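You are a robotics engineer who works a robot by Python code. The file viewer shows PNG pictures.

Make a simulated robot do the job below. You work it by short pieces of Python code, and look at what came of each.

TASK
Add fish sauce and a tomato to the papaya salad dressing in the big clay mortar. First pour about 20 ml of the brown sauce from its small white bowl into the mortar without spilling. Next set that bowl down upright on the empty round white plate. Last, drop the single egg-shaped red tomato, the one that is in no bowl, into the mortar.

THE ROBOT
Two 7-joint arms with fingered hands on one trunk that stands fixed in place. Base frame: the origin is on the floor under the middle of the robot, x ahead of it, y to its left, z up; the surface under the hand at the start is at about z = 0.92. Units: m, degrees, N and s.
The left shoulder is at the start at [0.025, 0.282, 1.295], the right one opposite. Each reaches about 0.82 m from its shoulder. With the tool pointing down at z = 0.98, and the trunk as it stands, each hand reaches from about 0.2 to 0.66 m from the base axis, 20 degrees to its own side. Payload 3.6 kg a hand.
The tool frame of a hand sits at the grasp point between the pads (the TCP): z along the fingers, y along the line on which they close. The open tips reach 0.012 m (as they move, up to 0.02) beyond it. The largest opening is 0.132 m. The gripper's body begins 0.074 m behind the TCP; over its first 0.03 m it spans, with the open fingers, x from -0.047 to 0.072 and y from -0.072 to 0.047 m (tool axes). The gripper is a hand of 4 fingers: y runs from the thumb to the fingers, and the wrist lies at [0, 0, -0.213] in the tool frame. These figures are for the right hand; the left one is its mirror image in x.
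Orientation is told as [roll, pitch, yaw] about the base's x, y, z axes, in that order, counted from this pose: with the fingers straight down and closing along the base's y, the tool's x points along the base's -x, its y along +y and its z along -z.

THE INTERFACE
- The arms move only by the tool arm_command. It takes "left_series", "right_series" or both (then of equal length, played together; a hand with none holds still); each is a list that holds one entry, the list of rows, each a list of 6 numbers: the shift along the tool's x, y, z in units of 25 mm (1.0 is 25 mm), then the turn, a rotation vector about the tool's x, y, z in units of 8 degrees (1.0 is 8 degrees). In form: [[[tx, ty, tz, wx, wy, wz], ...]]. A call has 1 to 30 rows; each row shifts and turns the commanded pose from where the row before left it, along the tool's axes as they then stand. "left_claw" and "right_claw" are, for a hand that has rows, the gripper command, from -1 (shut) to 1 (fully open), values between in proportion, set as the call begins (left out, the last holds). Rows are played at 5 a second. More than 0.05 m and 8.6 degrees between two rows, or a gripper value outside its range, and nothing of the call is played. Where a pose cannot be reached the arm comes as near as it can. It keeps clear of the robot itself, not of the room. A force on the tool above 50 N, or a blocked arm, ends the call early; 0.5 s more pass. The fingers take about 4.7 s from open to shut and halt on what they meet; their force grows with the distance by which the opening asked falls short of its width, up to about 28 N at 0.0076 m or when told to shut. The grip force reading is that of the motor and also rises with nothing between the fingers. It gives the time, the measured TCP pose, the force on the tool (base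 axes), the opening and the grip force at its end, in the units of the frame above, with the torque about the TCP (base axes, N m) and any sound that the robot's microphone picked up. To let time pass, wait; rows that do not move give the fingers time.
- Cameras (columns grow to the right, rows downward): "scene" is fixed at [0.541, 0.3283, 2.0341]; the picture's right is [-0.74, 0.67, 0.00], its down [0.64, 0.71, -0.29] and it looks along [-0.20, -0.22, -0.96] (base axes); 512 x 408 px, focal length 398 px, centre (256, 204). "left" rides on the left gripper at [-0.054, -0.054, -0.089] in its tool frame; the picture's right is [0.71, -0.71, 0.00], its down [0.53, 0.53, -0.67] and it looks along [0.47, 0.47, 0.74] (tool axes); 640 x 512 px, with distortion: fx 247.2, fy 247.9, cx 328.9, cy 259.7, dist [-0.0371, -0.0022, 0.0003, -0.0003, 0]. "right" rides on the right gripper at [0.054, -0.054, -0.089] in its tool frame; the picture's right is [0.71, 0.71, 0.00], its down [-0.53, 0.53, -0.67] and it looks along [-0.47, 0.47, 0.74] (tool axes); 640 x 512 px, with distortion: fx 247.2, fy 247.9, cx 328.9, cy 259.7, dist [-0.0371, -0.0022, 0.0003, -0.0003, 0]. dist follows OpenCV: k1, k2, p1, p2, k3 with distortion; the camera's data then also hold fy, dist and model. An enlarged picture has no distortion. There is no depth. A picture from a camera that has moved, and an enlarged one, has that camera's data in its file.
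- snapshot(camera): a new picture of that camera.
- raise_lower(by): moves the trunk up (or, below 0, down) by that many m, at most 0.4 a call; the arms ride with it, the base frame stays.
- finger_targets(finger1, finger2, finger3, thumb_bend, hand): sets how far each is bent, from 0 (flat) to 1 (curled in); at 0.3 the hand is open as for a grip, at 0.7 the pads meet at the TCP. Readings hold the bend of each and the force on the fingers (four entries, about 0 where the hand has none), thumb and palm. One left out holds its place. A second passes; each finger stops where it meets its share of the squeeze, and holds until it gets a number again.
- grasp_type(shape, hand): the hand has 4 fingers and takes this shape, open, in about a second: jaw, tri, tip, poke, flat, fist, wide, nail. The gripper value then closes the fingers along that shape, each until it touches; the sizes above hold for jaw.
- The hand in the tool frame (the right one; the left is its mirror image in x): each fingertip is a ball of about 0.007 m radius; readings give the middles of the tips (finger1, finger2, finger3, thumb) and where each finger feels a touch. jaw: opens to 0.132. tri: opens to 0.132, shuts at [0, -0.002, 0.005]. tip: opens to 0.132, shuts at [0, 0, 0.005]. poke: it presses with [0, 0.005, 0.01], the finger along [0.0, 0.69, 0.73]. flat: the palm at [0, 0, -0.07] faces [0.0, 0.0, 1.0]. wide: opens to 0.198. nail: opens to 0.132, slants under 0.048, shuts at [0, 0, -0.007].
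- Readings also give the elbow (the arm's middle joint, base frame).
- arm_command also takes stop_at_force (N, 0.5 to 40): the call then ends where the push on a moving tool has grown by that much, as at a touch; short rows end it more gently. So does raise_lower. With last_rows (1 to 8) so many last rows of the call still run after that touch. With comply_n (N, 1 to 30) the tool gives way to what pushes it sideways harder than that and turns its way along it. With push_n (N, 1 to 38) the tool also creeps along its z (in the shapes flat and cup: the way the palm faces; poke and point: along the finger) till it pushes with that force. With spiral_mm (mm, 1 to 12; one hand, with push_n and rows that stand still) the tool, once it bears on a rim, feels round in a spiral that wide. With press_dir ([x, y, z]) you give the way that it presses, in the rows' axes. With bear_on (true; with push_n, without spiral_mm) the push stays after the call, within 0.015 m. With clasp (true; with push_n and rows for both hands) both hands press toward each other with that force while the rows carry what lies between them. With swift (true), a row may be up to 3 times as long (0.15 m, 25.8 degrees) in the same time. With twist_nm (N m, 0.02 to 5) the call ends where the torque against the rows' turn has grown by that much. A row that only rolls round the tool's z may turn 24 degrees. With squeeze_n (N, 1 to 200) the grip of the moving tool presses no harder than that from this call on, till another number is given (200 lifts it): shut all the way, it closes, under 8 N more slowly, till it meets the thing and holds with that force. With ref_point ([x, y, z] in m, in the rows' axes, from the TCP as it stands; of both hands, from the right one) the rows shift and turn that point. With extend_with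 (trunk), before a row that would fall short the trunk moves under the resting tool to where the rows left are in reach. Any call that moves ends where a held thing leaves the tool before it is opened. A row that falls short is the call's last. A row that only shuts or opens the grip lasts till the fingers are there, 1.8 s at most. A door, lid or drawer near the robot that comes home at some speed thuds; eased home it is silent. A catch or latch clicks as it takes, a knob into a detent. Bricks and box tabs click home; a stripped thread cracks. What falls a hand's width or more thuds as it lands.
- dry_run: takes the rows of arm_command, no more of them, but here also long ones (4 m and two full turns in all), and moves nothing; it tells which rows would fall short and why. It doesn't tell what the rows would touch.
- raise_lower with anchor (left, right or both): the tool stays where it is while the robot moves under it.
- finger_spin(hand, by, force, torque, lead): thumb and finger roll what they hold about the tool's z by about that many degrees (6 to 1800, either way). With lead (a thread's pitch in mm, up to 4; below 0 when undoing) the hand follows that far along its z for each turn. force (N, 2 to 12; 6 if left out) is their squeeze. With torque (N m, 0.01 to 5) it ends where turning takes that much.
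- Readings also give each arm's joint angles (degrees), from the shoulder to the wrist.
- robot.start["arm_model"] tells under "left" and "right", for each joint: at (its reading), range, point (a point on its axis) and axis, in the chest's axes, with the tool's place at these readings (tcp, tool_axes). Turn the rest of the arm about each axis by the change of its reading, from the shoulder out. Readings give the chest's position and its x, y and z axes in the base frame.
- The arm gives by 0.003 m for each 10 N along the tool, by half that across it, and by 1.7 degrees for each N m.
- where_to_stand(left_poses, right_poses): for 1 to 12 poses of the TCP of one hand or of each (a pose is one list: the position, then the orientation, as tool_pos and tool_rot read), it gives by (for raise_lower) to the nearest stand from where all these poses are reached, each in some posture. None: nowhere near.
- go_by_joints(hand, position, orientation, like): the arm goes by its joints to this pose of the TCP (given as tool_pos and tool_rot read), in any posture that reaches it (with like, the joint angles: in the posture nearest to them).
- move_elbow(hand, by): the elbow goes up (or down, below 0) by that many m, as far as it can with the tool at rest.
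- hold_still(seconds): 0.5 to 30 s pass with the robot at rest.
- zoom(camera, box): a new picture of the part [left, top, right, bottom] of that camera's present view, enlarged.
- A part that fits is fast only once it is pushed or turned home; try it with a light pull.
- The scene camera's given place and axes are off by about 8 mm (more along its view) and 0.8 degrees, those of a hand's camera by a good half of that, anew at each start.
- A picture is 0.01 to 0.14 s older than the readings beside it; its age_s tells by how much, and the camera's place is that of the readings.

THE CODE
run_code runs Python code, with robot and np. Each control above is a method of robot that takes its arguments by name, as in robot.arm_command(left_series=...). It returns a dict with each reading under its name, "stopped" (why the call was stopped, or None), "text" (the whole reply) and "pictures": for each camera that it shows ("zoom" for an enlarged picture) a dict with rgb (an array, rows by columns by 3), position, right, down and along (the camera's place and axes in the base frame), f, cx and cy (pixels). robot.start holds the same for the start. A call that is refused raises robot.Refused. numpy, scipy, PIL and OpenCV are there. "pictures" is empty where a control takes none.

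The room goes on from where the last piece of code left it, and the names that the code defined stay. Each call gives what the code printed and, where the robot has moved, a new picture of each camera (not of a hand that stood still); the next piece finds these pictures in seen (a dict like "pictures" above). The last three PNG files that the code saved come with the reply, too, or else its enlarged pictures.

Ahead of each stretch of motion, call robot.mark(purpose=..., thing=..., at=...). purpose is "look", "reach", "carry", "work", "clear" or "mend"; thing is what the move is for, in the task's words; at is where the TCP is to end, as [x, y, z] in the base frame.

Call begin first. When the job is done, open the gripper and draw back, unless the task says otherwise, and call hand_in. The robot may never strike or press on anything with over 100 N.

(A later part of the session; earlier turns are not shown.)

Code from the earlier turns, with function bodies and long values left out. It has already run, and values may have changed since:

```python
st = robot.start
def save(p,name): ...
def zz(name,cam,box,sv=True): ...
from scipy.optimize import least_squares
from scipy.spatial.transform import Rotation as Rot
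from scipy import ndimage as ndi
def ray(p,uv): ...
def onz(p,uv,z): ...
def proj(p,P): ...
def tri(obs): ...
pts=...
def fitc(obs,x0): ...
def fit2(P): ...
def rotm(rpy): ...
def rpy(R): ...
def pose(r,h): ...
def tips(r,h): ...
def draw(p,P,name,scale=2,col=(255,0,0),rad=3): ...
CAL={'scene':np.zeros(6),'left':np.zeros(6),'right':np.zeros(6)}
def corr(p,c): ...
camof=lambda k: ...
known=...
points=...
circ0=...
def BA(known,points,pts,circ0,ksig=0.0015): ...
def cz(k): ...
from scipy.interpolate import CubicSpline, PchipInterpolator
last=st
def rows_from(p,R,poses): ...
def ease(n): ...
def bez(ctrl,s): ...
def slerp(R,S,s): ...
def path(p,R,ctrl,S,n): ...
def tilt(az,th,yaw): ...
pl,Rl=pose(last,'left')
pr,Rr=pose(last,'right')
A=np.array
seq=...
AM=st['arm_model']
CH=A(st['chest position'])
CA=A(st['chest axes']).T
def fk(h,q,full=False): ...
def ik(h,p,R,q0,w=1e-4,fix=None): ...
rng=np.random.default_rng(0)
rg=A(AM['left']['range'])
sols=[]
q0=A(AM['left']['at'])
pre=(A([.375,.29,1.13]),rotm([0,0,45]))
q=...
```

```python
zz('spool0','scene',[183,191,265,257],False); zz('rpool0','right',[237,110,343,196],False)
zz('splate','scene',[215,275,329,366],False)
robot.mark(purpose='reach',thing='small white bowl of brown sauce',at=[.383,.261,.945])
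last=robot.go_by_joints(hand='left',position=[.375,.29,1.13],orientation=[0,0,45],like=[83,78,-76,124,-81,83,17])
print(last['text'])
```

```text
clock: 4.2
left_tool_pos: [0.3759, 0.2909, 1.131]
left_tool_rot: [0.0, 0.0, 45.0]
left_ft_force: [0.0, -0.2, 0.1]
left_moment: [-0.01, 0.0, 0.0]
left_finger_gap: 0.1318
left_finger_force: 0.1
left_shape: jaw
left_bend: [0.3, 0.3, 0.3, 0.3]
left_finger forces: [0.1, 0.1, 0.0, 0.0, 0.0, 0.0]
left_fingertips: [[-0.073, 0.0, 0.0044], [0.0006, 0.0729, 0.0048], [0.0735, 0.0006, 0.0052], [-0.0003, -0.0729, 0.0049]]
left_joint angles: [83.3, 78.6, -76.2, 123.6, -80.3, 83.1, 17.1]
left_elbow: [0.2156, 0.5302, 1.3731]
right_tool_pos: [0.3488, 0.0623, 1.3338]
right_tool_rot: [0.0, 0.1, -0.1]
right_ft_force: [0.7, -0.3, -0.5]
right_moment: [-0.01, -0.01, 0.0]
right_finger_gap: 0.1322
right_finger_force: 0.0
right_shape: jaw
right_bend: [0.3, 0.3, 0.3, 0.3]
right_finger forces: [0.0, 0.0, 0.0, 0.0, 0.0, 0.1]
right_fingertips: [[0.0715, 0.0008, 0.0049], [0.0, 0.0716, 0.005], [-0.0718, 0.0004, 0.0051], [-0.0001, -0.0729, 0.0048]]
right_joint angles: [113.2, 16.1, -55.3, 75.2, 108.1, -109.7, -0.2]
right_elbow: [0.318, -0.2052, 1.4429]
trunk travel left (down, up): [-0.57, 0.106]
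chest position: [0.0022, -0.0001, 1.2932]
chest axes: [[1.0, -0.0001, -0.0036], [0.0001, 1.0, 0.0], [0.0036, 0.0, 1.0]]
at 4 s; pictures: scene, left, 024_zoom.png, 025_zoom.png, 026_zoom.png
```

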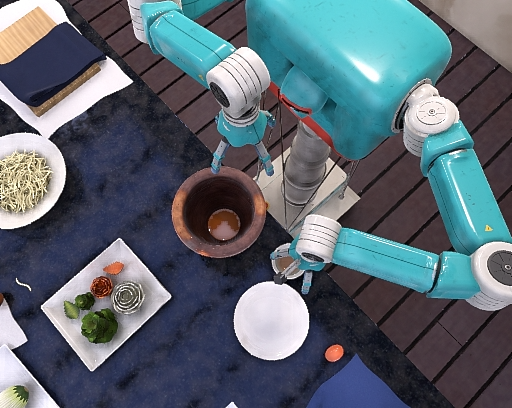

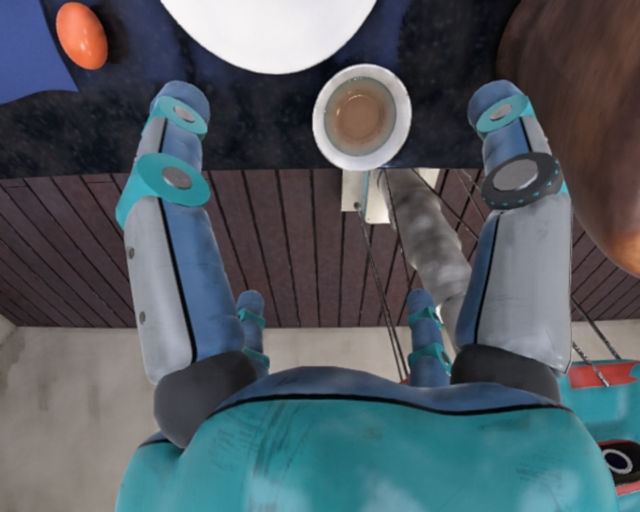

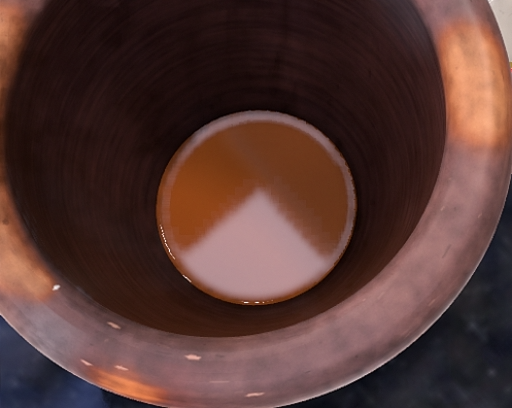

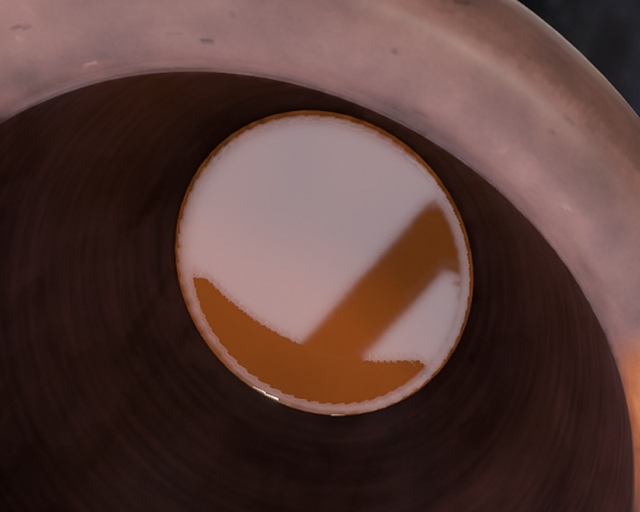

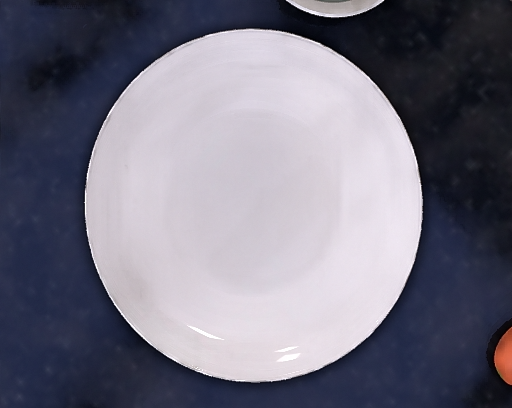

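```python
zz('lb1','left',[285,55,440,179]); zz('lt1','left',[0,0,160,128]); zz('lp1','left',[140,0,400,208])
```

```text
at 4 s; pictures: lb1.png, lt1.png, lp1.png
```

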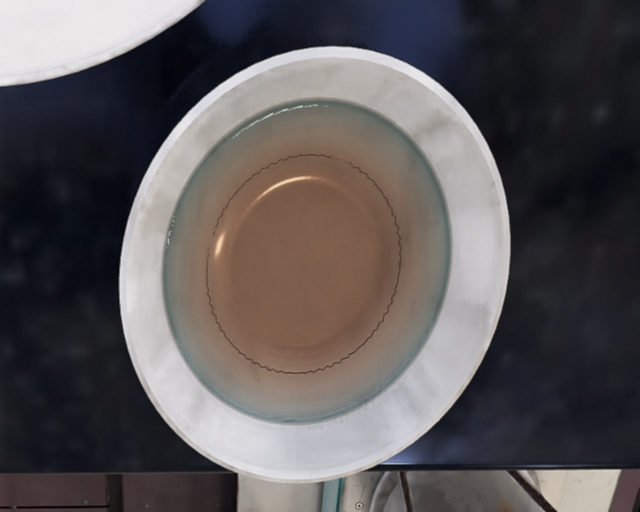

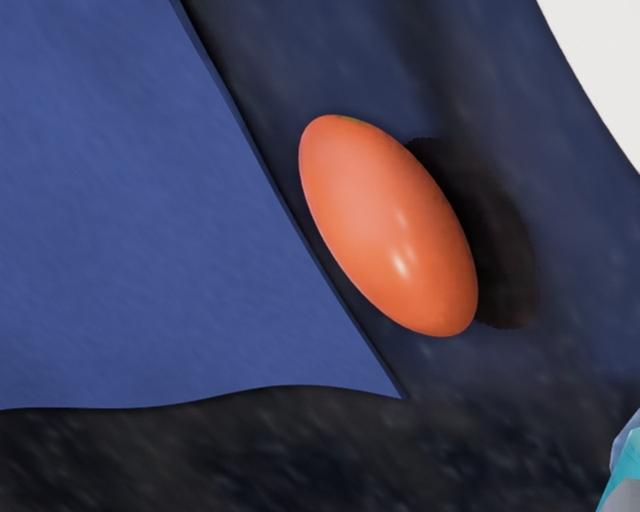

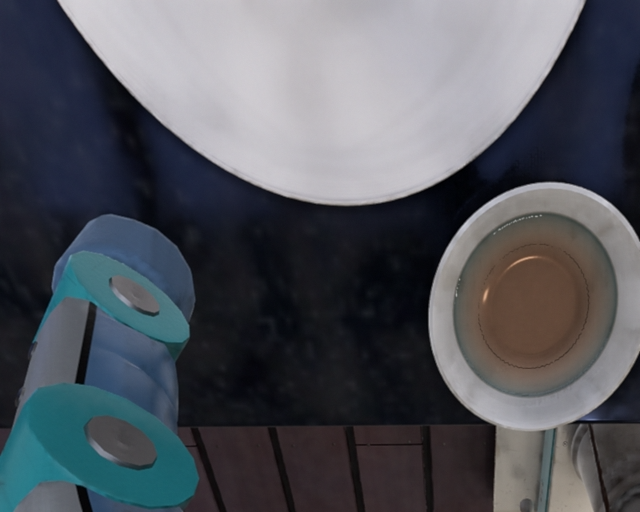

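```python
def circ(c,n=72):
    t=np.linspace(0,2*np.pi,n,endpoint=False); return np.c_[c[0]+c[3]*np.cos(t),c[1]+c[3]*np.sin(t),np.full(n,c[2])]
def edges(p,P,sign,w=6,thr=3,chan=None,mode='grad'):
    im=np.asarray(p['rgb']).astype(float); g=im.mean(2) if chan is None else im@A(chan,float)
    g=ndi.gaussian_filter(g,.8); uv=proj(p,P); T=np.roll(uv,-1,0)-np.roll(uv,1,0); N=np.c_[T[:,1],-T[:,0]]; N/=np.linalg.norm(N,axis=1,keepdims=True)
    if np.mean(np.sum(N*(uv-uv.mean(0)),1))<0: N=-N
    s=np.arange(-w,w+.01,.1); out=[]
    for a,n in zip(uv,N):
        L=a+s[:,None]*n
        if L.min()<1 or L[:,0].max()>g.shape[1]-2 or L[:,1].max()>g.shape[0]-2: continue
        v=ndi.map_coordinates(g,[L[:,1],L[:,0]],order=1)
        d=ndi.gaussian_filter1d(v,6,order=1,mode='nearest')*10*sign if mode=='grad' else ndi.gaussian_filter1d(v,8,order=2,mode='nearest',truncate=8)*100*sign
        i=np.argmax(d)
        if d[i]>thr and 3<i<len(s)-4: out.append(L[i])
    return A(out)
def refine(k,uv0,z,sign,tol=.0004,**kw):
    p=cz(k); f=fit2(onz(p,uv0,z)); uv=edges(p,circ([f[0],f[1],z,f[2]]),sign,**kw)
    for t in (4*tol,2*tol,tol,tol):
        P=onz(p,uv,z); m=abs(np.linalg.norm(P[:,:2]-f[:2],axis=1)-f[2])<t; f=fit2(P[m])
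    print(k,m.sum(),len(m),f); return uv[m]
pts['bowl']['lb1']=[(119,285),(335,46),(510,232),(310,482)]
pts['liq']['lb1']=[(162,275),(325,98),(453,240),(295,423)]
pts['plate']['lp1']=[(345,206),(60,3),(585,3),(200,155),(480,155)]
pts['plate']['splate']=[(85,205),(422,205),(250,29),(255,381)]; pts['plate'].pop('s3')
pts['mliq']={'spool0':[(156,207),(356,205),(257,110),(256,305)],'rpool0':[(175,250),(474,275),(310,110),(335,416)]}
pts['dash']={'lb1':[(206,275),(315,154),(401,245),(290,373)],'sb':[(183,218),(311,218),(247,156),(247,283)],'rb':[(211,260),(388,232),(290,329),(310,166)]}
E={n:{} for n in ['bowl','liq','plate','mliq','mortar_i','dash']}
for k,v in pts['bowl'].items(): E['bowl'][k]=refine(k,v,.95,-1,thr=8) if k!='lt' else v
for k,v in pts['liq'].items(): E['liq'][k]=refine(k,v,.933,1)
for k,v in pts['plate'].items(): E['plate'][k]=refine(k,v,.935,-1,thr=8,tol=.0006) if k!='lt' else v
for k,v in pts['mliq'].items(): E['mliq'][k]=refine(k,v,.977,-1,chan=[1,0,0],w=4)
for k,v in pts['dash'].items(): E['dash'][k]=refine(k,v,.925,1,mode='ridge',thr=1.5,w=5)
E['mortar_i']=pts['mortar_i']
points['tom'][0].append(('lt1',(392,230))); points['cl'][0].append(('lt1',(402,398)))
circ0['dash']=[.383,.26,.925,.026]
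O=BA(known,points,E,circ0)
```

```text
sb 72 72 [0.3835 0.2609 0.0482 0.    ]
rb 61 63 [0.3828 0.2599 0.0483 0.0001]
lb1 69 72 [0.3777 0.2619 0.0488 0.0001]
sb 72 72 [0.3835 0.261  0.0377 0.0001]
rb 62 72 [0.3828 0.2601 0.0378 0.0001]
lb1 72 72 [0.3777 0.262  0.0383 0.0001]
rp 51 53 [0.5245 0.3397 0.1005 0.0002]
lp1 25 25 [0.5202 0.3434 0.1018 0.0001]
splate 72 72 [0.5244 0.3408 0.1003 0.0002]
spool0 67 72 [0.4499 0.0696 0.0442 0.0001]
rpool0 72 72 [0.4498 0.0692 0.0445 0.0001]
lb1 70 71 [0.3775 0.2619 0.0261 0.0001]
sb 62 65 [0.3835 0.2609 0.0258 0.0001]
rb 71 72 [0.3831 0.2606 0.026  0.0001]
scene [-0.0084  0.0019 -0.0003] [-0.3249 -0.3586 -0.0409]
left [-0.0042  0.006   0.003 ] [-0.5042  0.4055  0.5141]
right [-0.0005 -0.0014  0.0023] [-0.103   0.6624  0.1306]
tom [0.4542 0.5099 0.9401] [0.001  0.0013 0.0024]
cl [0.4099 0.5522 0.9244] [0.0012 0.0016 0.0026]
bowl [0.3785 0.2612 0.9552 0.0479] [0.0008 0.0007 0.0016 0.0002]
liq [0.3784 0.2613 0.9389 0.0375] [0.0008 0.0007 0.0017 0.0002]
mortar_i [0.4452 0.0715 1.1221 0.0847] [0.0008 0.0007 0.0014 0.0004]
mliq [0.4454 0.0716 0.9819 0.044 ] [0.0009 0.0008 0.0018 0.0002]
plate [0.5179 0.341  0.9411 0.0994] [0.0008 0.0008 0.0019 0.0003]
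dash [0.3784 0.2613 0.932  0.0256] [0.0008 0.0007 0.0017 0.0002]
cost 18.55988437073965 990
at 4 s; pictures: none, as the robot has not moved
```

```python
def show(r,h='left'):
    print(r['stopped'],{k:v for k,v in r.items() if k.startswith(h) or k in('clock','chest position') or 'sound' in k})
pl,Rl=pose(last,'left'); pr,Rr=pose(last,'right')
G=A([.3785,.2612,.947])
L=rows_from(pl,Rl,path(pl,Rl,[[.3785,.2612,1.07],[.3785,.2612,1.02],G],rotm([0,0,45]),11))
Rr_=rows_from(pr,Rr,path(pr,Rr,[[.34,-.14,1.333]],rotm([0,0,10]),11))
d=robot.dry_run(left_series=[L],right_series=[Rr_])['text']; print(d)
if 'every row is in reach' in d:
    robot.mark(purpose='reach',thing='small white bowl of brown sauce',at=list(G))
    last=robot.arm_command(left_series=[L],right_series=[Rr_]); print(last['text'])
```

```text
every row is in reach
left fingertips at the last pose, as now bent (base frame): [[0.429, 0.312, 0.941], [0.326, 0.312, 0.941], [0.326, 0.209, 0.941], [0.429, 0.209, 0.941]]
right fingertips at the last pose, as now bent (base frame): [[0.269, -0.152, 1.329], [0.327, -0.069, 1.329], [0.411, -0.127, 1.329], [0.353, -0.212, 1.329]]
clock: 7.0
left_tool_pos: [0.376, 0.2604, 0.9482]
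left_tool_rot: [0.0, -0.5, 45.1]
left_ft_force: [-1.3, -0.9, 4.3]
left_moment: [0.22, -0.18, 0.07]
left_finger_gap: 0.1318
left_finger_force: 0.0
left_shape: jaw
left_bend: [0.3, 0.3, 0.3, 0.3]
left_finger forces: [4.0, 0.0, 0.0, 0.0, 0.1, 0.0]
left_fingertips: [[-0.073, 0.0, 0.0044], [0.0006, 0.0729, 0.0048], [0.0735, 0.0006, 0.0052], [-0.0003, -0.0729, 0.0049]]
left_touch: [[-0.0731, 0.0003, 0.0104], -, -, -]
left_joint angles: [66.0, 62.6, -86.7, 116.6, -106.1, 69.0, 25.6]
left_elbow: [0.2567, 0.5003, 1.2728]
right_tool_pos: [0.3396, -0.1401, 1.3341]
right_tool_rot: [0.1, -0.2, 9.6]
right_ft_force: [0.9, 0.1, 0.1]
right_moment: [0.0, -0.01, 0.0]
right_finger_gap: 0.1322
right_finger_force: 0.2
right_shape: jaw
right_bend: [0.3, 0.3, 0.3, 0.3]
right_finger forces: [0.0, 0.1, 0.0, 0.0, 0.0, 0.1]
right_fingertips: [[0.0715, 0.0008, 0.0049], [0.0, 0.0716, 0.005], [-0.0718, 0.0004, 0.0051], [-0.0001, -0.0729, 0.0048]]
right_joint angles: [107.9, 55.1, -60.3, 108.2, 122.1, -104.6, -15.9]
right_elbow: [0.2845, -0.4108, 1.4585]
left joints allow a turn about the tool's z of: [200.0, -150.0]
right joints allow a turn about the tool's z of: [230.0, -160.0]
trunk travel left (down, up): [-0.57, 0.106]
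chest position: [0.0014, 0.0004, 1.2939]
chest axes: [[1.0, 0.0, -0.0032], [0.0, 1.0, 0.0], [0.0032, 0.0, 1.0]]
at 7 s; pictures: scene, right, left
```

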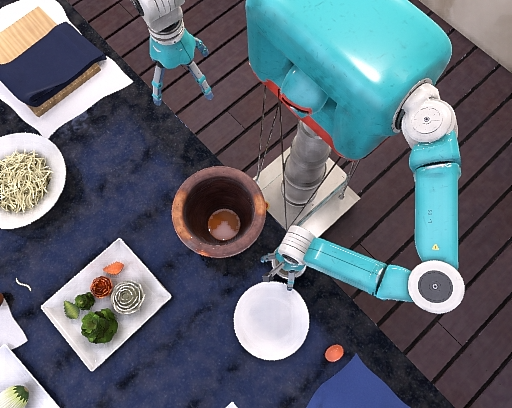

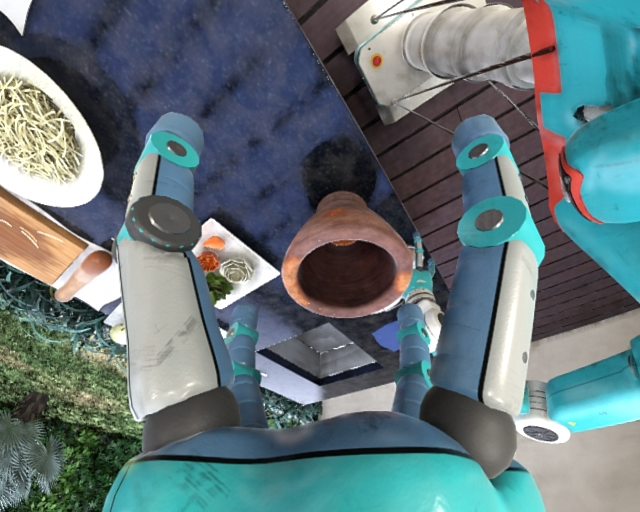

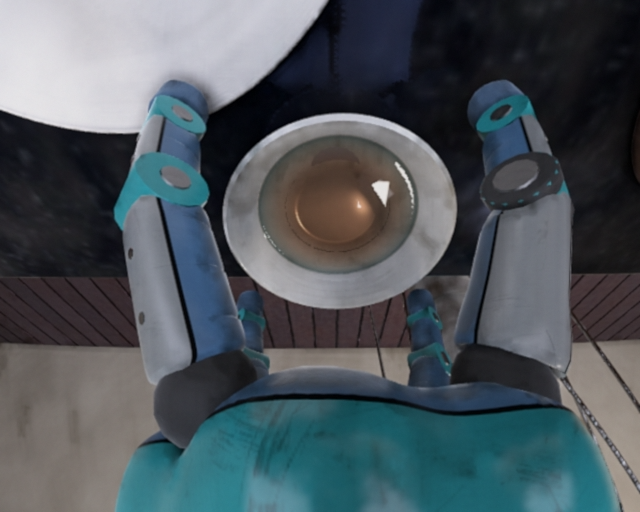

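```python
zz('splate1','scene',[215,275,329,366]); zz('lb2','left',[205,100,475,316]); zz('rm2','right',[260,175,450,327])
refine('splate1',pts['plate']['splate'],O['plate'][2],-1,thr=8,tol=.0006); refine('splate',pts['plate']['splate'],O['plate'][2],-1,thr=8,tol=.0006)
print(proj(cz('lb2'),circ(O['bowl'],4)),proj(cz('lb2'),circ(O['liq'],4)))
```

```text
splate1 68 72 [0.5179 0.3409 0.0994 0.0002]
splate 72 72 [0.5179 0.341  0.0994 0.0002]
[[317.1143  55.0406]
 [ 51.3972 346.3937]
 [305.9475 499.5403]
 [567.142  343.7666]] [[311.0574 102.5238]
 [125.9889 296.7541]
 [304.7693 421.0974]
 [487.9418 295.0599]]
at 7 s; pictures: splate1.png, lb2.png, rm2.png
```

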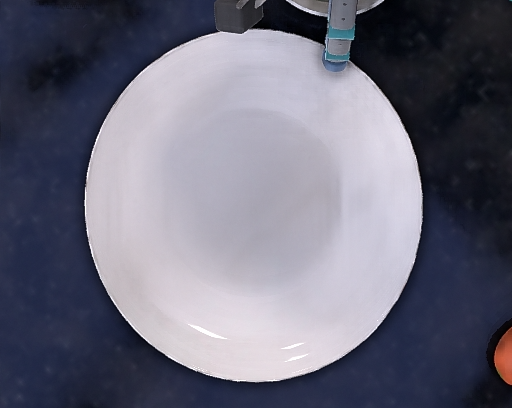

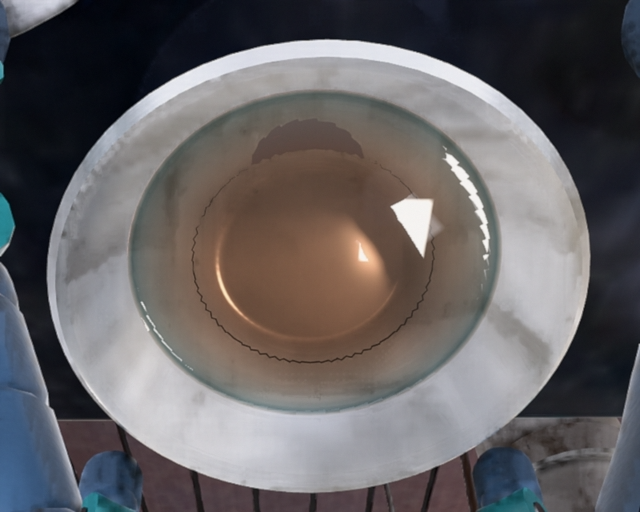

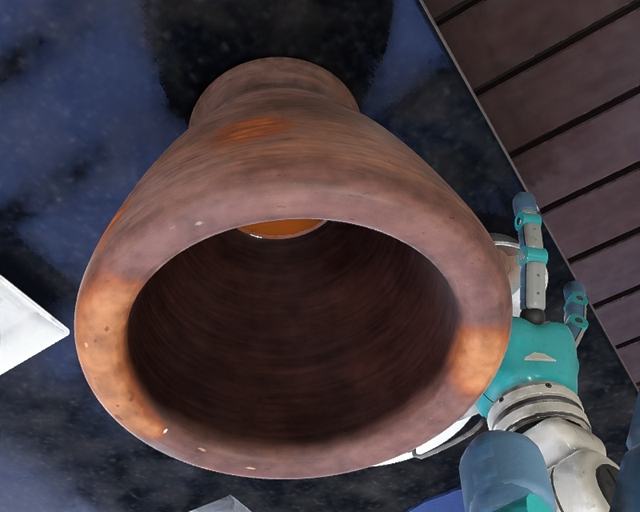

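```python
E['bowl']['lb2']=refine('lb2',[(47,275),(325,39),(590,260),(315,492)],.955,-1,thr=5)
E['liq']['lb2']=refine('lb2',[(127,257),(320,89),(503,245),(312,413)],.939,1)
E['dash']['lb2']=refine('lb2',[(192,260),(434,255),(312,362),(230,177)],.932,1,mode='ridge',thr=1.5,w=5)
E['mortar_i']['rm2']=[(128,325),(460,320),(295,219),(290,443)]
O=BA(known,points,E,circ0)
for n in('bowl','liq','dash'):
    for k in E[n]: print(n,k,fit2(onz(cz(k),E[n][k],O[n][2])))
print('inner rim',onz(cz('lb2'),[(322,56),(62,275),(577,260)],O['bowl'][2])-O['bowl'][:3])
# table edge
for z in(.915,.92,.925): print(z,onz(cz('lb2'),[(80,418),(570,417)],z)[:,0],onz(cz('lb1'),[(10,473),(630,470)],z)[:,0],onz(cz('rb'),[(390,0),(639,318)],z)[:,0],onz(cz('sb'),[(225,0),(511,298)],z)[:,0])
```

```text
lb2 72 72 [0.3807 0.26   0.0475 0.0001]
lb2 66 72 [0.3807 0.26   0.0371 0.0001]
lb2 66 67 [0.3804 0.26   0.0255 0.0001]
scene [-0.0048  0.0033 -0.0002] [-0.2326 -0.6248 -0.2928]
left [-0.0051  0.0073  0.004 ] [-0.2259  0.9089  0.4195]
right [-0.0007 -0.0019  0.0025] [-0.1125  0.7407 -0.4382]
tom [0.4523 0.5093 0.9384] [0.0009 0.0012 0.0021]
cl [0.4078 0.5515 0.9221] [0.001  0.0015 0.0023]
bowl [0.3784 0.2599 0.9537 0.048 ] [0.0007 0.0006 0.0011 0.0002]
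liq [0.3783 0.26   0.9372 0.0376] [0.0007 0.0006 0.0012 0.0002]
mortar_i [0.446  0.0714 1.1233 0.0844] [0.0006 0.0006 0.001  0.0003]
mliq [0.4465 0.0709 0.9823 0.0439] [0.0008 0.0007 0.0016 0.0002]
plate [0.5174 0.3406 0.9401 0.0995] [0.0007 0.0007 0.0015 0.0003]
dash [0.3783 0.26   0.9306 0.0257] [0.0007 0.0006 0.0012 0.0001]
cost 39.11328613783089 1198
bowl sb [0.3783 0.26   0.048  0.    ]
bowl rb [0.3784 0.26   0.048  0.    ]
bowl lt [0.3782 0.2601 0.0475 0.    ]
bowl lb1 [0.378  0.2601 0.0482 0.0001]
bowl lb2 [0.3787 0.2599 0.0481 0.0001]
liq sb [0.3782 0.26   0.0375 0.    ]
liq rb [0.3783 0.2601 0.0376 0.0001]
liq lb1 [0.378  0.26   0.0378 0.0001]
liq lb2 [0.3786 0.2598 0.0377 0.0002]
dash lb1 [0.3781 0.26   0.0257 0.0001]
dash sb [0.3783 0.26   0.0256 0.0001]
dash rb [0.3784 0.26   0.0257 0.0001]
dash lb2 [0.3785 0.2598 0.0258 0.0001]
inner rim [[ 0.0463  0.0009  0.    ]
 [ 0.0131  0.0437  0.    ]
 [ 0.0159 -0.0434  0.    ]]
0.915 [0.3171 0.3166] [0.317 0.318] [0.3193 0.3185] [0.3195 0.3178]
0.92 [0.3222 0.3217] [0.3191 0.3201] [0.3191 0.3182] [0.3205 0.3188]
0.925 [0.3274 0.3269] [0.3211 0.3221] [0.3188 0.318 ] [0.3215 0.3198]
at 7 s; pictures: none, as the robot has not moved
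```

```python
robot.mark(purpose='mend',thing='small white bowl of brown sauce',at=[.3784,.26,.95])
p0=A([.3777,.2603,.946]); 
ps=[(A([.3784,.26,.9525]),rotm([0,0,47])),(A([.3784,.26,.9525]),rotm([0,0,54])),(A([.3784,.26,.9515]),rotm([0,0,60])),(A([.3784,.26,.95]),rotm([0,0,64]))]
last=robot.arm_command(left_series=[rows_from(p0,rotm([0,0,45]),ps)]); show(last)
```

```text
None {'clock': 8.3, 'left_tool_pos': [0.3787, 0.2598, 0.9509], 'left_tool_rot': [0.1, 0.0, 64.1], 'left_ft_force': [0.5, -1.5, 0.1], 'left_moment': [-0.03, 0.0, -0.01], 'left_finger_gap': 0.1318, 'left_finger_force': 0.0, 'left_shape': 'jaw', 'left_bend': [0.29, 0.3, 0.3, 0.3], 'left_finger forces': [0.0, 0.0, 0.0, 0.0, 0.0, 0.0], 'left_fingertips': [[-0.0734, -0.0008, 0.0059], [0.0006, 0.0729, 0.0048], [0.0735, 0.0006, 0.0052], [-0.0003, -0.0729, 0.0049]], 'left_joint angles': [65.8, 62.6, -85.7, 116.1, -105.0, 69.6, 43.5], 'left_elbow': [0.2608, 0.5004, 1.2721], "left joints allow a turn about the tool's z of": [220.0, -130.0], 'chest position': [0.0018, 0.0004, 1.2939]}
at 8 s; pictures: scene, left
```

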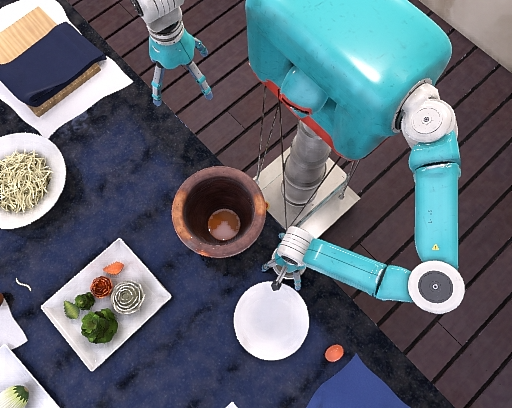

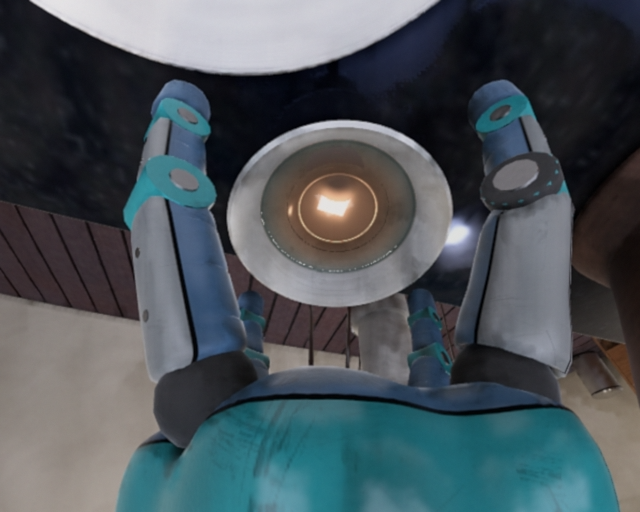

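```python
zz('lb3','left',[205,100,475,316])
def auto(k,c,sign,**kw): return refine(k,proj(cz(k),circ(c,8)),c[2],sign,**kw)
E['bowl']['lb3']=auto('lb3',O['bowl'],-1,w=10,thr=5); E['liq']['lb3']=auto('lb3',O['liq'],1,w=10)
robot.mark(purpose='reach',thing='small white bowl of brown sauce',at=[.3784,.26,.949])
last=robot.arm_command(left_series=[[[0,0,.07,0,0,0]]+[[0]*6]*8],left_claw=-1,squeeze_n=12); show(last)
zz('lb4','left',[205,100,475,316]);
```

```text
lb3 69 69 [0.3786 0.2605 0.0483 0.0001]
lb3 52 72 [0.3786 0.2604 0.0378 0.0001]
None {'clock': 10.6, 'left_tool_pos': [0.3784, 0.2598, 0.9495], 'left_tool_rot': [0.3, 0.1, 63.8], 'left_ft_force': [0.1, 0.5, -0.2], 'left_mean force': [-0.01, -0.04, 0.09], 'left_moment': [-0.01, 0.01, 0.0], 'left_finger_gap': 0.0883, 'left_finger_force': 2.6, 'left_shape': 'jaw', 'left_bend': [0.43, 0.45, 0.44, 0.42], 'left_finger forces': [0.2, 0.7, 0.5, 0.0, 0.6, 0.0], 'left_fingertips': [[-0.051, -0.0002, 0.0049], [-0.001, 0.0472, 0.0056], [0.0498, -0.0005, 0.0049], [-0.0001, -0.0527, 0.006]], 'left_touch': [None, [0.0002, 0.0413, 0.003], [0.0451, -0.0003, 0.0024], [0.0002, -0.0489, -0.0051]], 'left_joint angles': [65.6, 62.6, -85.8, 116.1, -105.3, 69.5, 43.4], 'left_elbow': [0.2606, 0.5011, 1.2695], "left joints allow a turn about the tool's z of": [220.0, -130.0], 'chest position': [0.0018, 0.0005, 1.2939]}
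at 11 s; pictures: scene, left, lb3.png, lb4.png
```

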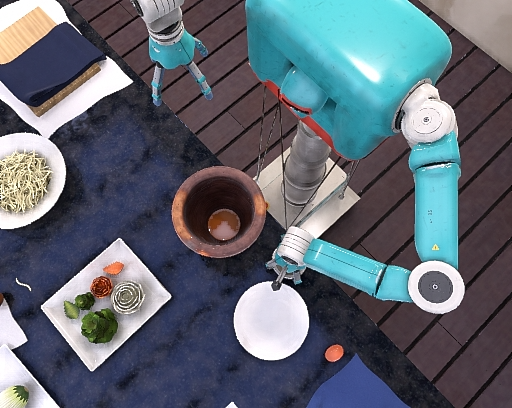

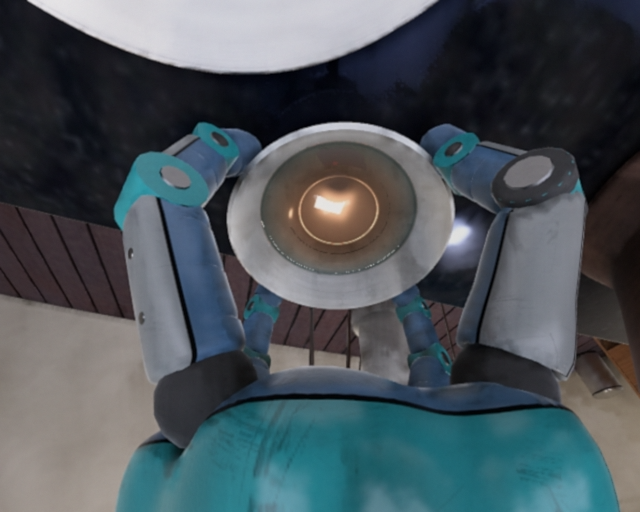

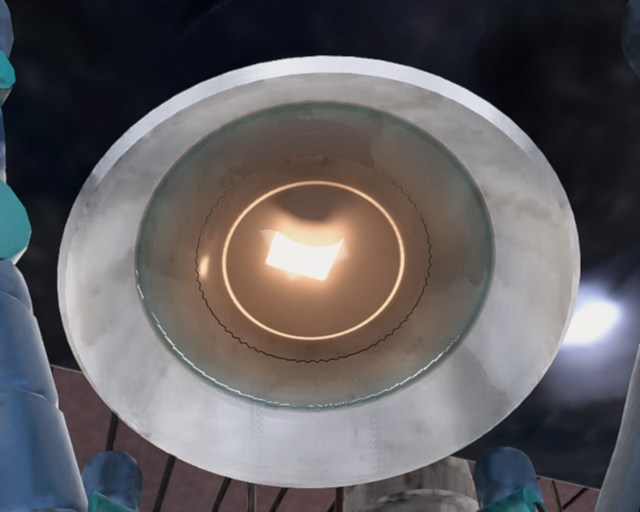

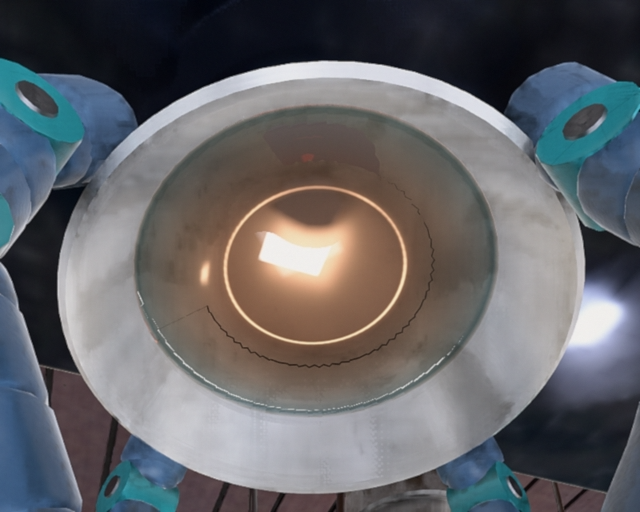

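```python
last=robot.hold_still(seconds=1); print(last['text']); zz('lb5','left',[205,100,475,316]);
```

```text
clock: 11.6
left_tool_pos: [0.3784, 0.2598, 0.9492]
left_tool_rot: [0.3, 0.1, 63.8]
left_ft_force: [-0.3, -0.3, 0.2]
left_mean force: [-0.12, 0.01, 0.09]
left_moment: [-0.01, 0.0, 0.01]
left_finger_gap: 0.0827
left_finger_force: 11.8
left_shape: jaw
left_bend: [0.45, 0.47, 0.45, 0.45]
left_finger forces: [9.5, 9.9, 9.6, 0.1, 13.2, 0.0]
left_fingertips: [[-0.0481, 0.0002, 0.0049], [-0.0002, 0.0449, 0.0052], [0.0481, -0.0001, 0.0053], [-0.0002, -0.0506, 0.0053]]
left_touch: [[-0.0441, -0.0008, 0.0042], [-0.0004, 0.0416, 0.0048], [0.0444, -0.001, 0.0049], [-0.0004, -0.0488, -0.0067]]
left_joint angles: [65.6, 62.5, -85.8, 116.1, -105.3, 69.5, 43.4]
left_elbow: [0.2606, 0.5011, 1.2695]
right_tool_pos: [0.3413, -0.1408, 1.3334]
right_tool_rot: [0.0, -0.2, 10.2]
right_ft_force: [-0.3, 0.4, -1.3]
right_mean force: [0.13, 0.22, 0.18]
right_moment: [0.01, -0.05, -0.01]
right_finger_gap: 0.1322
right_finger_force: 0.1
right_shape: jaw
right_bend: [0.3, 0.3, 0.3, 0.3]
right_finger forces: [0.0, 0.0, 0.0, 0.0, 0.0, 0.0]
right_fingertips: [[0.0715, 0.0008, 0.0049], [0.0, 0.0716, 0.005], [-0.0718, 0.0004, 0.0051], [-0.0001, -0.0729, 0.0048]]
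right_joint angles: [107.8, 55.1, -60.2, 108.2, 122.0, -104.6, -16.4]
right_elbow: [0.2852, -0.4136, 1.4581]
trunk travel left (down, up): [-0.57, 0.106]
chest position: [0.0018, 0.0006, 1.2939]
chest axes: [[1.0, 0.0, -0.0036], [0.0, 1.0, -0.0001], [0.0036, 0.0001, 1.0]]
at 12 s; pictures: scene, left, lb5.png
```

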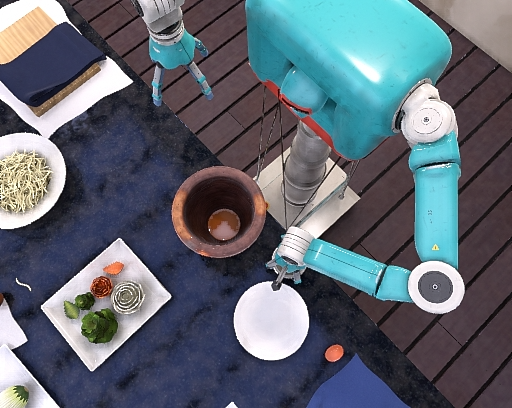

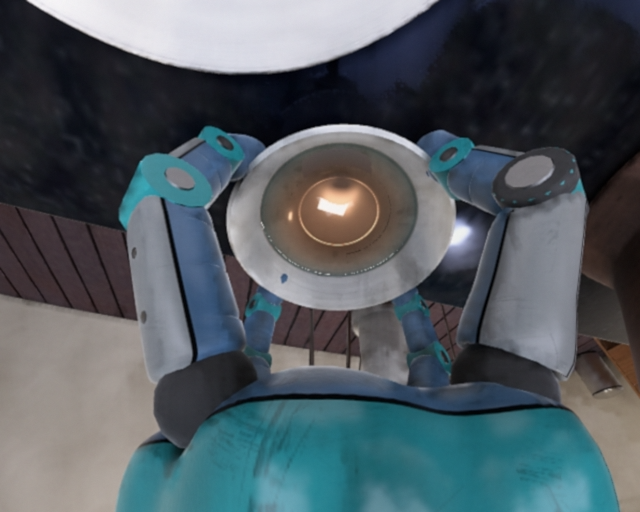

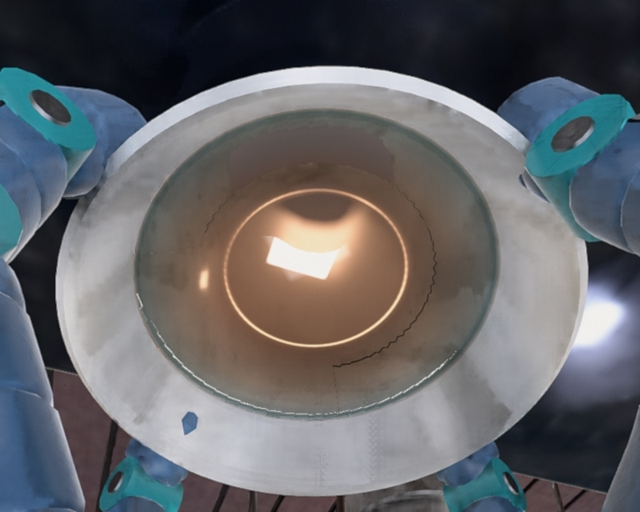

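```python
O=BA(known,points,E,circ0)
def fit3(p,uv,r,c0,n0):
    n0=A(n0,float); e1=np.cross(n0,[.3,.9,.1]); e1/=np.linalg.norm(e1); e2=np.cross(n0,e1); d=ray(p,uv)
    def N(x): n=n0+x[3]*e1+x[4]*e2; return n/np.linalg.norm(n)
    def res(x):
        n=N(x); t=((x[:3]-p['position'])@n)/(d@n); return (np.linalg.norm(p['position']+d*t[:,None]-x[:3],axis=1)-r)*1e3
    s=least_squares(res,np.r_[c0,0,0],loss='soft_l1',f_scale=.05); return s.x[:3],N(s.x),np.std(s.fun)
for k in('lb2','lb3','lb4','lb5'):
    uv=auto(k,O['bowl'],-1,w=10,thr=5); print(fit3(cz(k),uv,O['bowl'][3],O['bowl'][:3],[0,0,1]))
pl,Rl=pose(last,'left'); grip_pose=(pl,Rl)
c5,n5,_=fit3(cz('lb5'),uv,O['bowl'][3],O['bowl'][:3],[0,0,1])
cb_t=Rl.T@(c5-pl); nb_t=Rl.T@n5; print(cb_t,nb_t)
M=O['mortar_i'][:2].copy(); YAW=10; AZ=135+YAW
dpour=A([np.cos(np.radians(AZ)),np.sin(np.radians(AZ)),0])
lip_t=cb_t+rotm([0,0,YAW]).T@dpour*.047
def pourpose(th):
    R=tilt(AZ,th,YAW); lip=np.r_[M,np.interp(th,[0,18],[1.195,1.155])]-.012*dpour
    return lip-R@lip_t,R
print(pourpose(0)[0],pourpose(16)[0],pourpose(35)[0])
pe,Re=pourpose(16)
W=A([pl,pl+[-.002,.006,.07],[.374,.272,1.12],[.382,.255,1.18],[.407,.20,1.20],[.45,.105,1.196],pe])
u=np.r_[0,np.cumsum(np.linalg.norm(np.diff(W,axis=0),axis=1))]; cs=CubicSpline(u/u[-1],W,bc_type='natural')
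n=28; t=np.arange(1,n+1)/n; s=.1*t+.9*(3*t*t-2*t**3)
sm=lambda x:(lambda y:3*y*y-2*y**3)(np.clip(x,0,1))
ps=[(cs(si),tilt(AZ,16*sm((ti-.72)/.28),64+(YAW-64)*sm((si-.36)/.6))) for si,ti in zip(s,t)]
for p,R in ps:
    a=np.linspace(0,2*np.pi,24)
    B=np.r_[np.c_[.033*np.cos(a),.033*np.sin(a),np.full(24,.033)],np.c_[.05*np.cos(a),.05*np.sin(a),np.full(24,-.004)],[[x*r,y*r,z] for x,y in((1,0),(0,1),(-1,0),(0,-1)) for r,z in((.058,.012),(.082,-.025),(.06,-.08))],[[-.075,-.075,-.075]]]@R.T+p
    rr=np.linalg.norm(B[:,:2]-M,axis=1); print(p,np.round(rpy(R)),round(np.min(np.hypot(rr-.1,B[:,2]-1.116))-.016,3))
L=rows_from(pl,Rl,ps); print(robot.dry_run(left_series=[L])['text'],np.abs(L).max(0))
```

```text
scene [-0.0055  0.0035 -0.0002] [-0.2175 -0.5685 -0.3098]
left [-0.0053  0.0076  0.0047] [-0.2075  0.9093  0.4145]
right [-0.0006 -0.0018  0.0025] [-0.0866  0.7777 -0.4137]
tom [0.4519 0.5095 0.9382] [0.0008 0.0012 0.0021]
cl [0.4073 0.5518 0.9219] [0.0009 0.0015 0.0023]
bowl [0.378  0.2602 0.9535 0.0481] [0.0006 0.0005 0.0011 0.0002]
liq [0.3779 0.2602 0.937  0.0377] [0.0006 0.0005 0.0012 0.0002]
mortar_i [0.4457 0.0715 1.1231 0.0845] [0.0006 0.0006 0.001  0.0003]
mliq [0.4461 0.0711 0.982  0.044 ] [0.0007 0.0007 0.0015 0.0002]
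plate [0.5169 0.3408 0.9399 0.0995] [0.0006 0.0006 0.0014 0.0003]
dash [0.3779 0.2601 0.9304 0.0257] [0.0006 0.0005 0.0012 0.0001]
cost 41.34391183176961 1319
lb2 72 72 [0.3782 0.26   0.048  0.0001]
(array([0.3781, 0.2602, 0.9535]), array([-0.0044,  0.0057,  1.    ]), np.float64(0.04402239373863021))
lb3 69 69 [0.3781 0.2605 0.0482 0.0001]
(array([0.3783, 0.2607, 0.954 ]), array([-0.0076,  0.0029,  1.    ]), np.float64(0.04421758218440376))
lb4 65 67 [0.3772 0.26   0.0478 0.0001]
(array([0.3768, 0.26  , 0.9531]), array([-0.0026,  0.0054,  1.    ]), np.float64(0.07848938254633496))
lb5 47 53 [0.3771 0.2595 0.0483 0.0002]
(array([0.3766, 0.26  , 0.9539]), array([-0.016 ,  0.011 ,  0.9998]), np.float64(0.08256586863196261))
[ 0.0006  0.0018 -0.0047] [-0.0011  0.0244 -0.9997]
[0.4949 0.036  1.1903] [0.4944 0.0364 1.1683] [0.4899 0.0395 1.179 ]
[0.3783 0.2601 0.9526] [ 0.  0. 64.] 0.088
[0.3782 0.2606 0.9591] [ 0.  0. 64.] 0.084
[0.3779 0.2613 0.9686] [ 0.  0. 64.] 0.077
[0.3776 0.2623 0.9806] [ 0.  0. 64.] 0.069
[0.3772 0.2635 0.995 ] [ 0.  0. 64.] 0.062
[0.3767 0.265  1.0114] [ 0.  0. 64.] 0.056
[0.376  0.2669 1.0296] [ 0.  0. 64.] 0.054
[0.3751 0.269  1.0493] [ 0.  0. 64.] 0.057
[0.3743 0.271  1.0705] [ 0.  0. 64.] 0.051
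[0.3738 0.2722 1.0933] [ 0.  0. 64.] 0.049
[0.374  0.2721 1.118 ] [ 0.  0. 64.] 0.047
[0.3752 0.2696 1.1442] [ 0.  0. 63.] 0.052
[0.3785 0.2625 1.1684] [ 0.  0. 61.] 0.056
[0.3851 0.2484 1.1859] [ 0.  0. 57.] 0.05
[0.3948 0.2274 1.1953] [ 0.  0. 51.] 0.04
[0.4056 0.2032 1.1996] [ 0.  0. 45.] 0.035
[0.4158 0.1795 1.2017] [ 0.  0. 38.] 0.037
[0.4253 0.1572 1.2023] [ 0.  0. 31.] 0.037
[0.4344 0.1365 1.2012] [ 0.  0. 25.] 0.036
[0.4434 0.1175 1.1987] [ 0.  0. 20.] 0.038
[0.4525 0.1005 1.1948] [-0. -0. 16.] 0.043
[0.4615 0.0853 1.19  ] [-2. -1. 13.] 0.046
[0.4699 0.0721 1.1848] [-3. -3. 11.] 0.04
[0.4775 0.0607 1.1799] [-6. -5. 11.] 0.03
[0.484  0.0513 1.1755] [-8. -8. 11.] 0.022
[0.4891 0.044  1.172 ] [-10.  -9.  11.] 0.017
[0.4926 0.039  1.1696] [-11. -11.  11.] 0.013
[0.4944 0.0364 1.1683] [-11. -11.  11.] 0.011
every row is in reach
left fingertips at the last pose, as now bent (base frame): [[0.541, 0.046, 1.173], [0.488, 0.08, 1.155], [0.449, 0.027, 1.154], [0.503, -0.012, 1.173]] [0.4879 0.9641 1.0472 0.2666 0.2654 0.836 ]
at 12 s; pictures: scene
```

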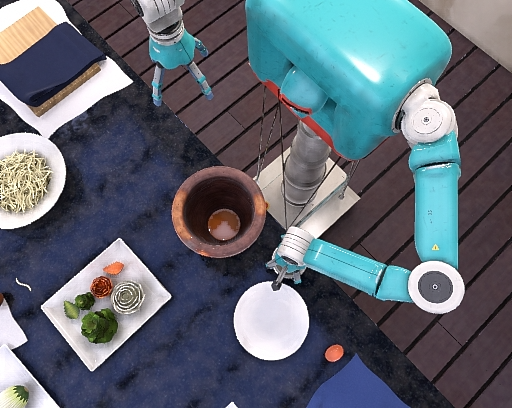

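```python
def pourpose(th):
    R=tilt(AZ,th,YAW); lip=np.r_[M,np.interp(th,[0,15,30],[1.195,1.168,1.155])]-.008*dpour
    return lip-R@lip_t,R
pe,Re=pourpose(15)
W=A([pl,pl+[-.002,.006,.07],[.374,.272,1.12],[.382,.255,1.18],[.407,.20,1.20],[.452,.108,1.195],pe])
u=np.r_[0,np.cumsum(np.linalg.norm(np.diff(W,axis=0),axis=1))]; cs=CubicSpline(u/u[-1],W,bc_type='natural')
ps=[(cs(si),tilt(AZ,15*sm((ti-.72)/.28),64+(YAW-64)*sm((si-.36)/.6))) for si,ti in zip(s,t)]
robot.mark(purpose='carry',thing='small white bowl of brown sauce',at=[float(v) for v in pe])
last=robot.arm_command(left_series=[rows_from(pl,Rl,ps)]); show(last); TH=15
```

```text
None {'clock': 17.5, 'left_tool_pos': [0.4897, 0.0383, 1.1758], 'left_tool_rot': [-10.6, -10.9, 11.0], 'left_ft_force': [0.2, 0.0, -1.5], 'left_moment': [0.0, -0.02, -0.01], 'left_finger_gap': 0.0827, 'left_finger_force': 11.7, 'left_shape': 'jaw', 'left_bend': [0.45, 0.47, 0.45, 0.45], 'left_finger forces': [9.4, 10.0, 9.7, 0.0, 13.1, 0.0], 'left_fingertips': [[-0.0481, 0.0002, 0.0049], [-0.0002, 0.0449, 0.0052], [0.0481, -0.0001, 0.0053], [-0.0002, -0.0506, 0.0053]], 'left_touch': [[-0.044, -0.0009, 0.0043], [0.0004, 0.0419, 0.0047], [0.0436, -0.0014, 0.0038], [-0.0004, -0.0477, -0.0067]], 'left_joint angles': [93.8, 36.6, -71.6, 92.8, -91.1, 81.5, -3.7], 'left_elbow': [0.341, 0.3406, 1.365], "left joints allow a turn about the tool's z of": [160.0, -170.0], 'chest position': [0.0009, -0.0003, 1.2928]}
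at 18 s; pictures: scene, left
```

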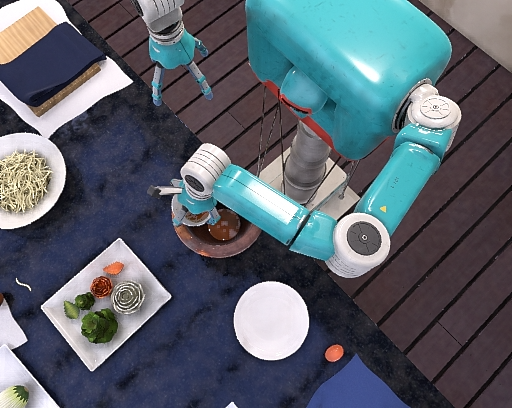

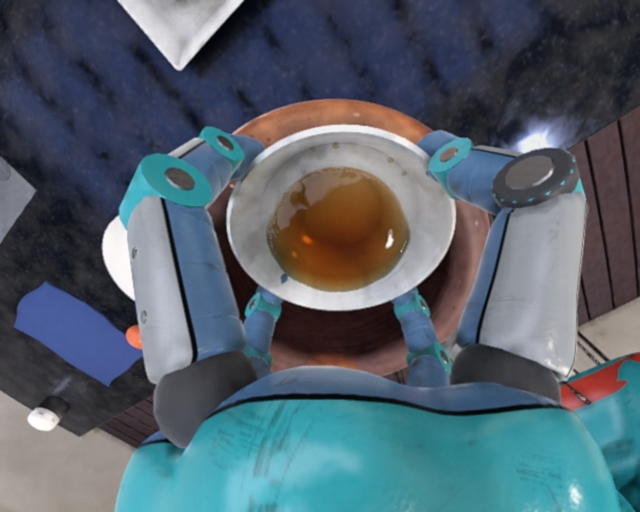

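```python
pl,Rl=pose(last,'left'); cb=pl+Rl@cb_t
zz('lq15','left',[205,100,475,316])
u,v=proj(corr(robot.snapshot(camera='right')['pictures']['right'],CAL['right']),cb-[0,0,.01])[0]; RB=[int(u-53),int(v-42),int(u+53),int(v+43)]
zz('rq15','right',RB); print(RB)
```

```text
[262, 256, 368, 341]
at 18 s; pictures: lq15.png, rq15.png
```

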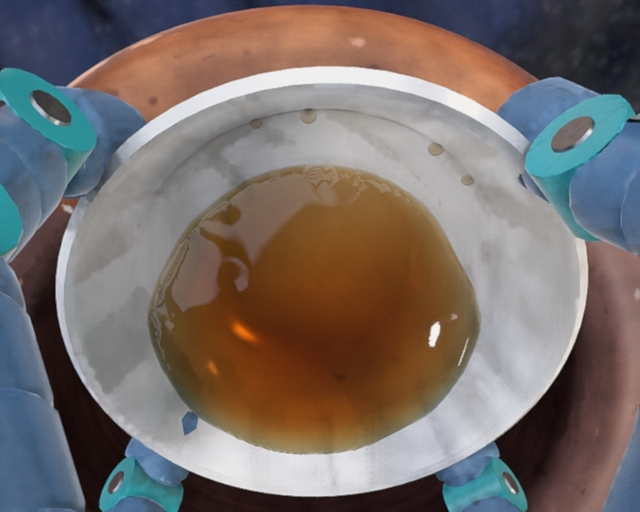

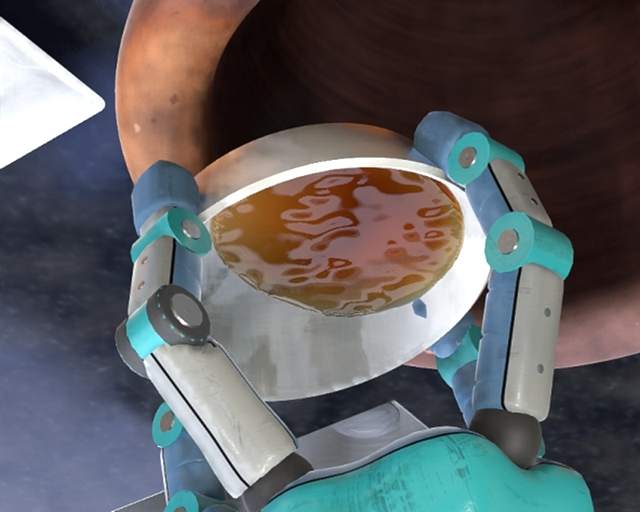

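```python
last=robot.hold_still(seconds=4); show(last); F15=last['left_mean force']
zz('lq15b','left',[205,100,475,316]); zz('rq15b','right',RB); zz('sq15','scene',[170,175,270,255]);
```

```text
None {'clock': 22.2, 'left_tool_pos': [0.4898, 0.0385, 1.1759], 'left_tool_rot': [-10.6, -10.8, 11.0], 'left_ft_force': [0.5, -0.1, -1.5], 'left_mean force': [-0.03, -0.17, -1.36], 'left_moment': [0.0, -0.02, -0.05], 'left_finger_gap': 0.0827, 'left_finger_force': 12.4, 'left_shape': 'jaw', 'left_bend': [0.45, 0.47, 0.45, 0.45], 'left_finger forces': [9.4, 9.9, 9.7, 0.1, 13.0, 0.0], 'left_fingertips': [[-0.0481, 0.0002, 0.0049], [-0.0002, 0.0449, 0.0052], [0.0481, -0.0001, 0.0053], [-0.0002, -0.0506, 0.0053]], 'left_touch': [[-0.0437, -0.0014, 0.0043], [-0.0001, 0.042, 0.0041], [0.0437, -0.0005, 0.0037], [0.0001, -0.0474, -0.0076]], 'left_joint angles': [93.8, 36.6, -71.6, 92.8, -91.1, 81.5, -3.7], 'left_elbow': [0.341, 0.3406, 1.365], 'chest position': [0.0009, -0.0002, 1.2928]}
at 22 s; pictures: scene, lq15b.png, rq15b.png, sq15.png
```

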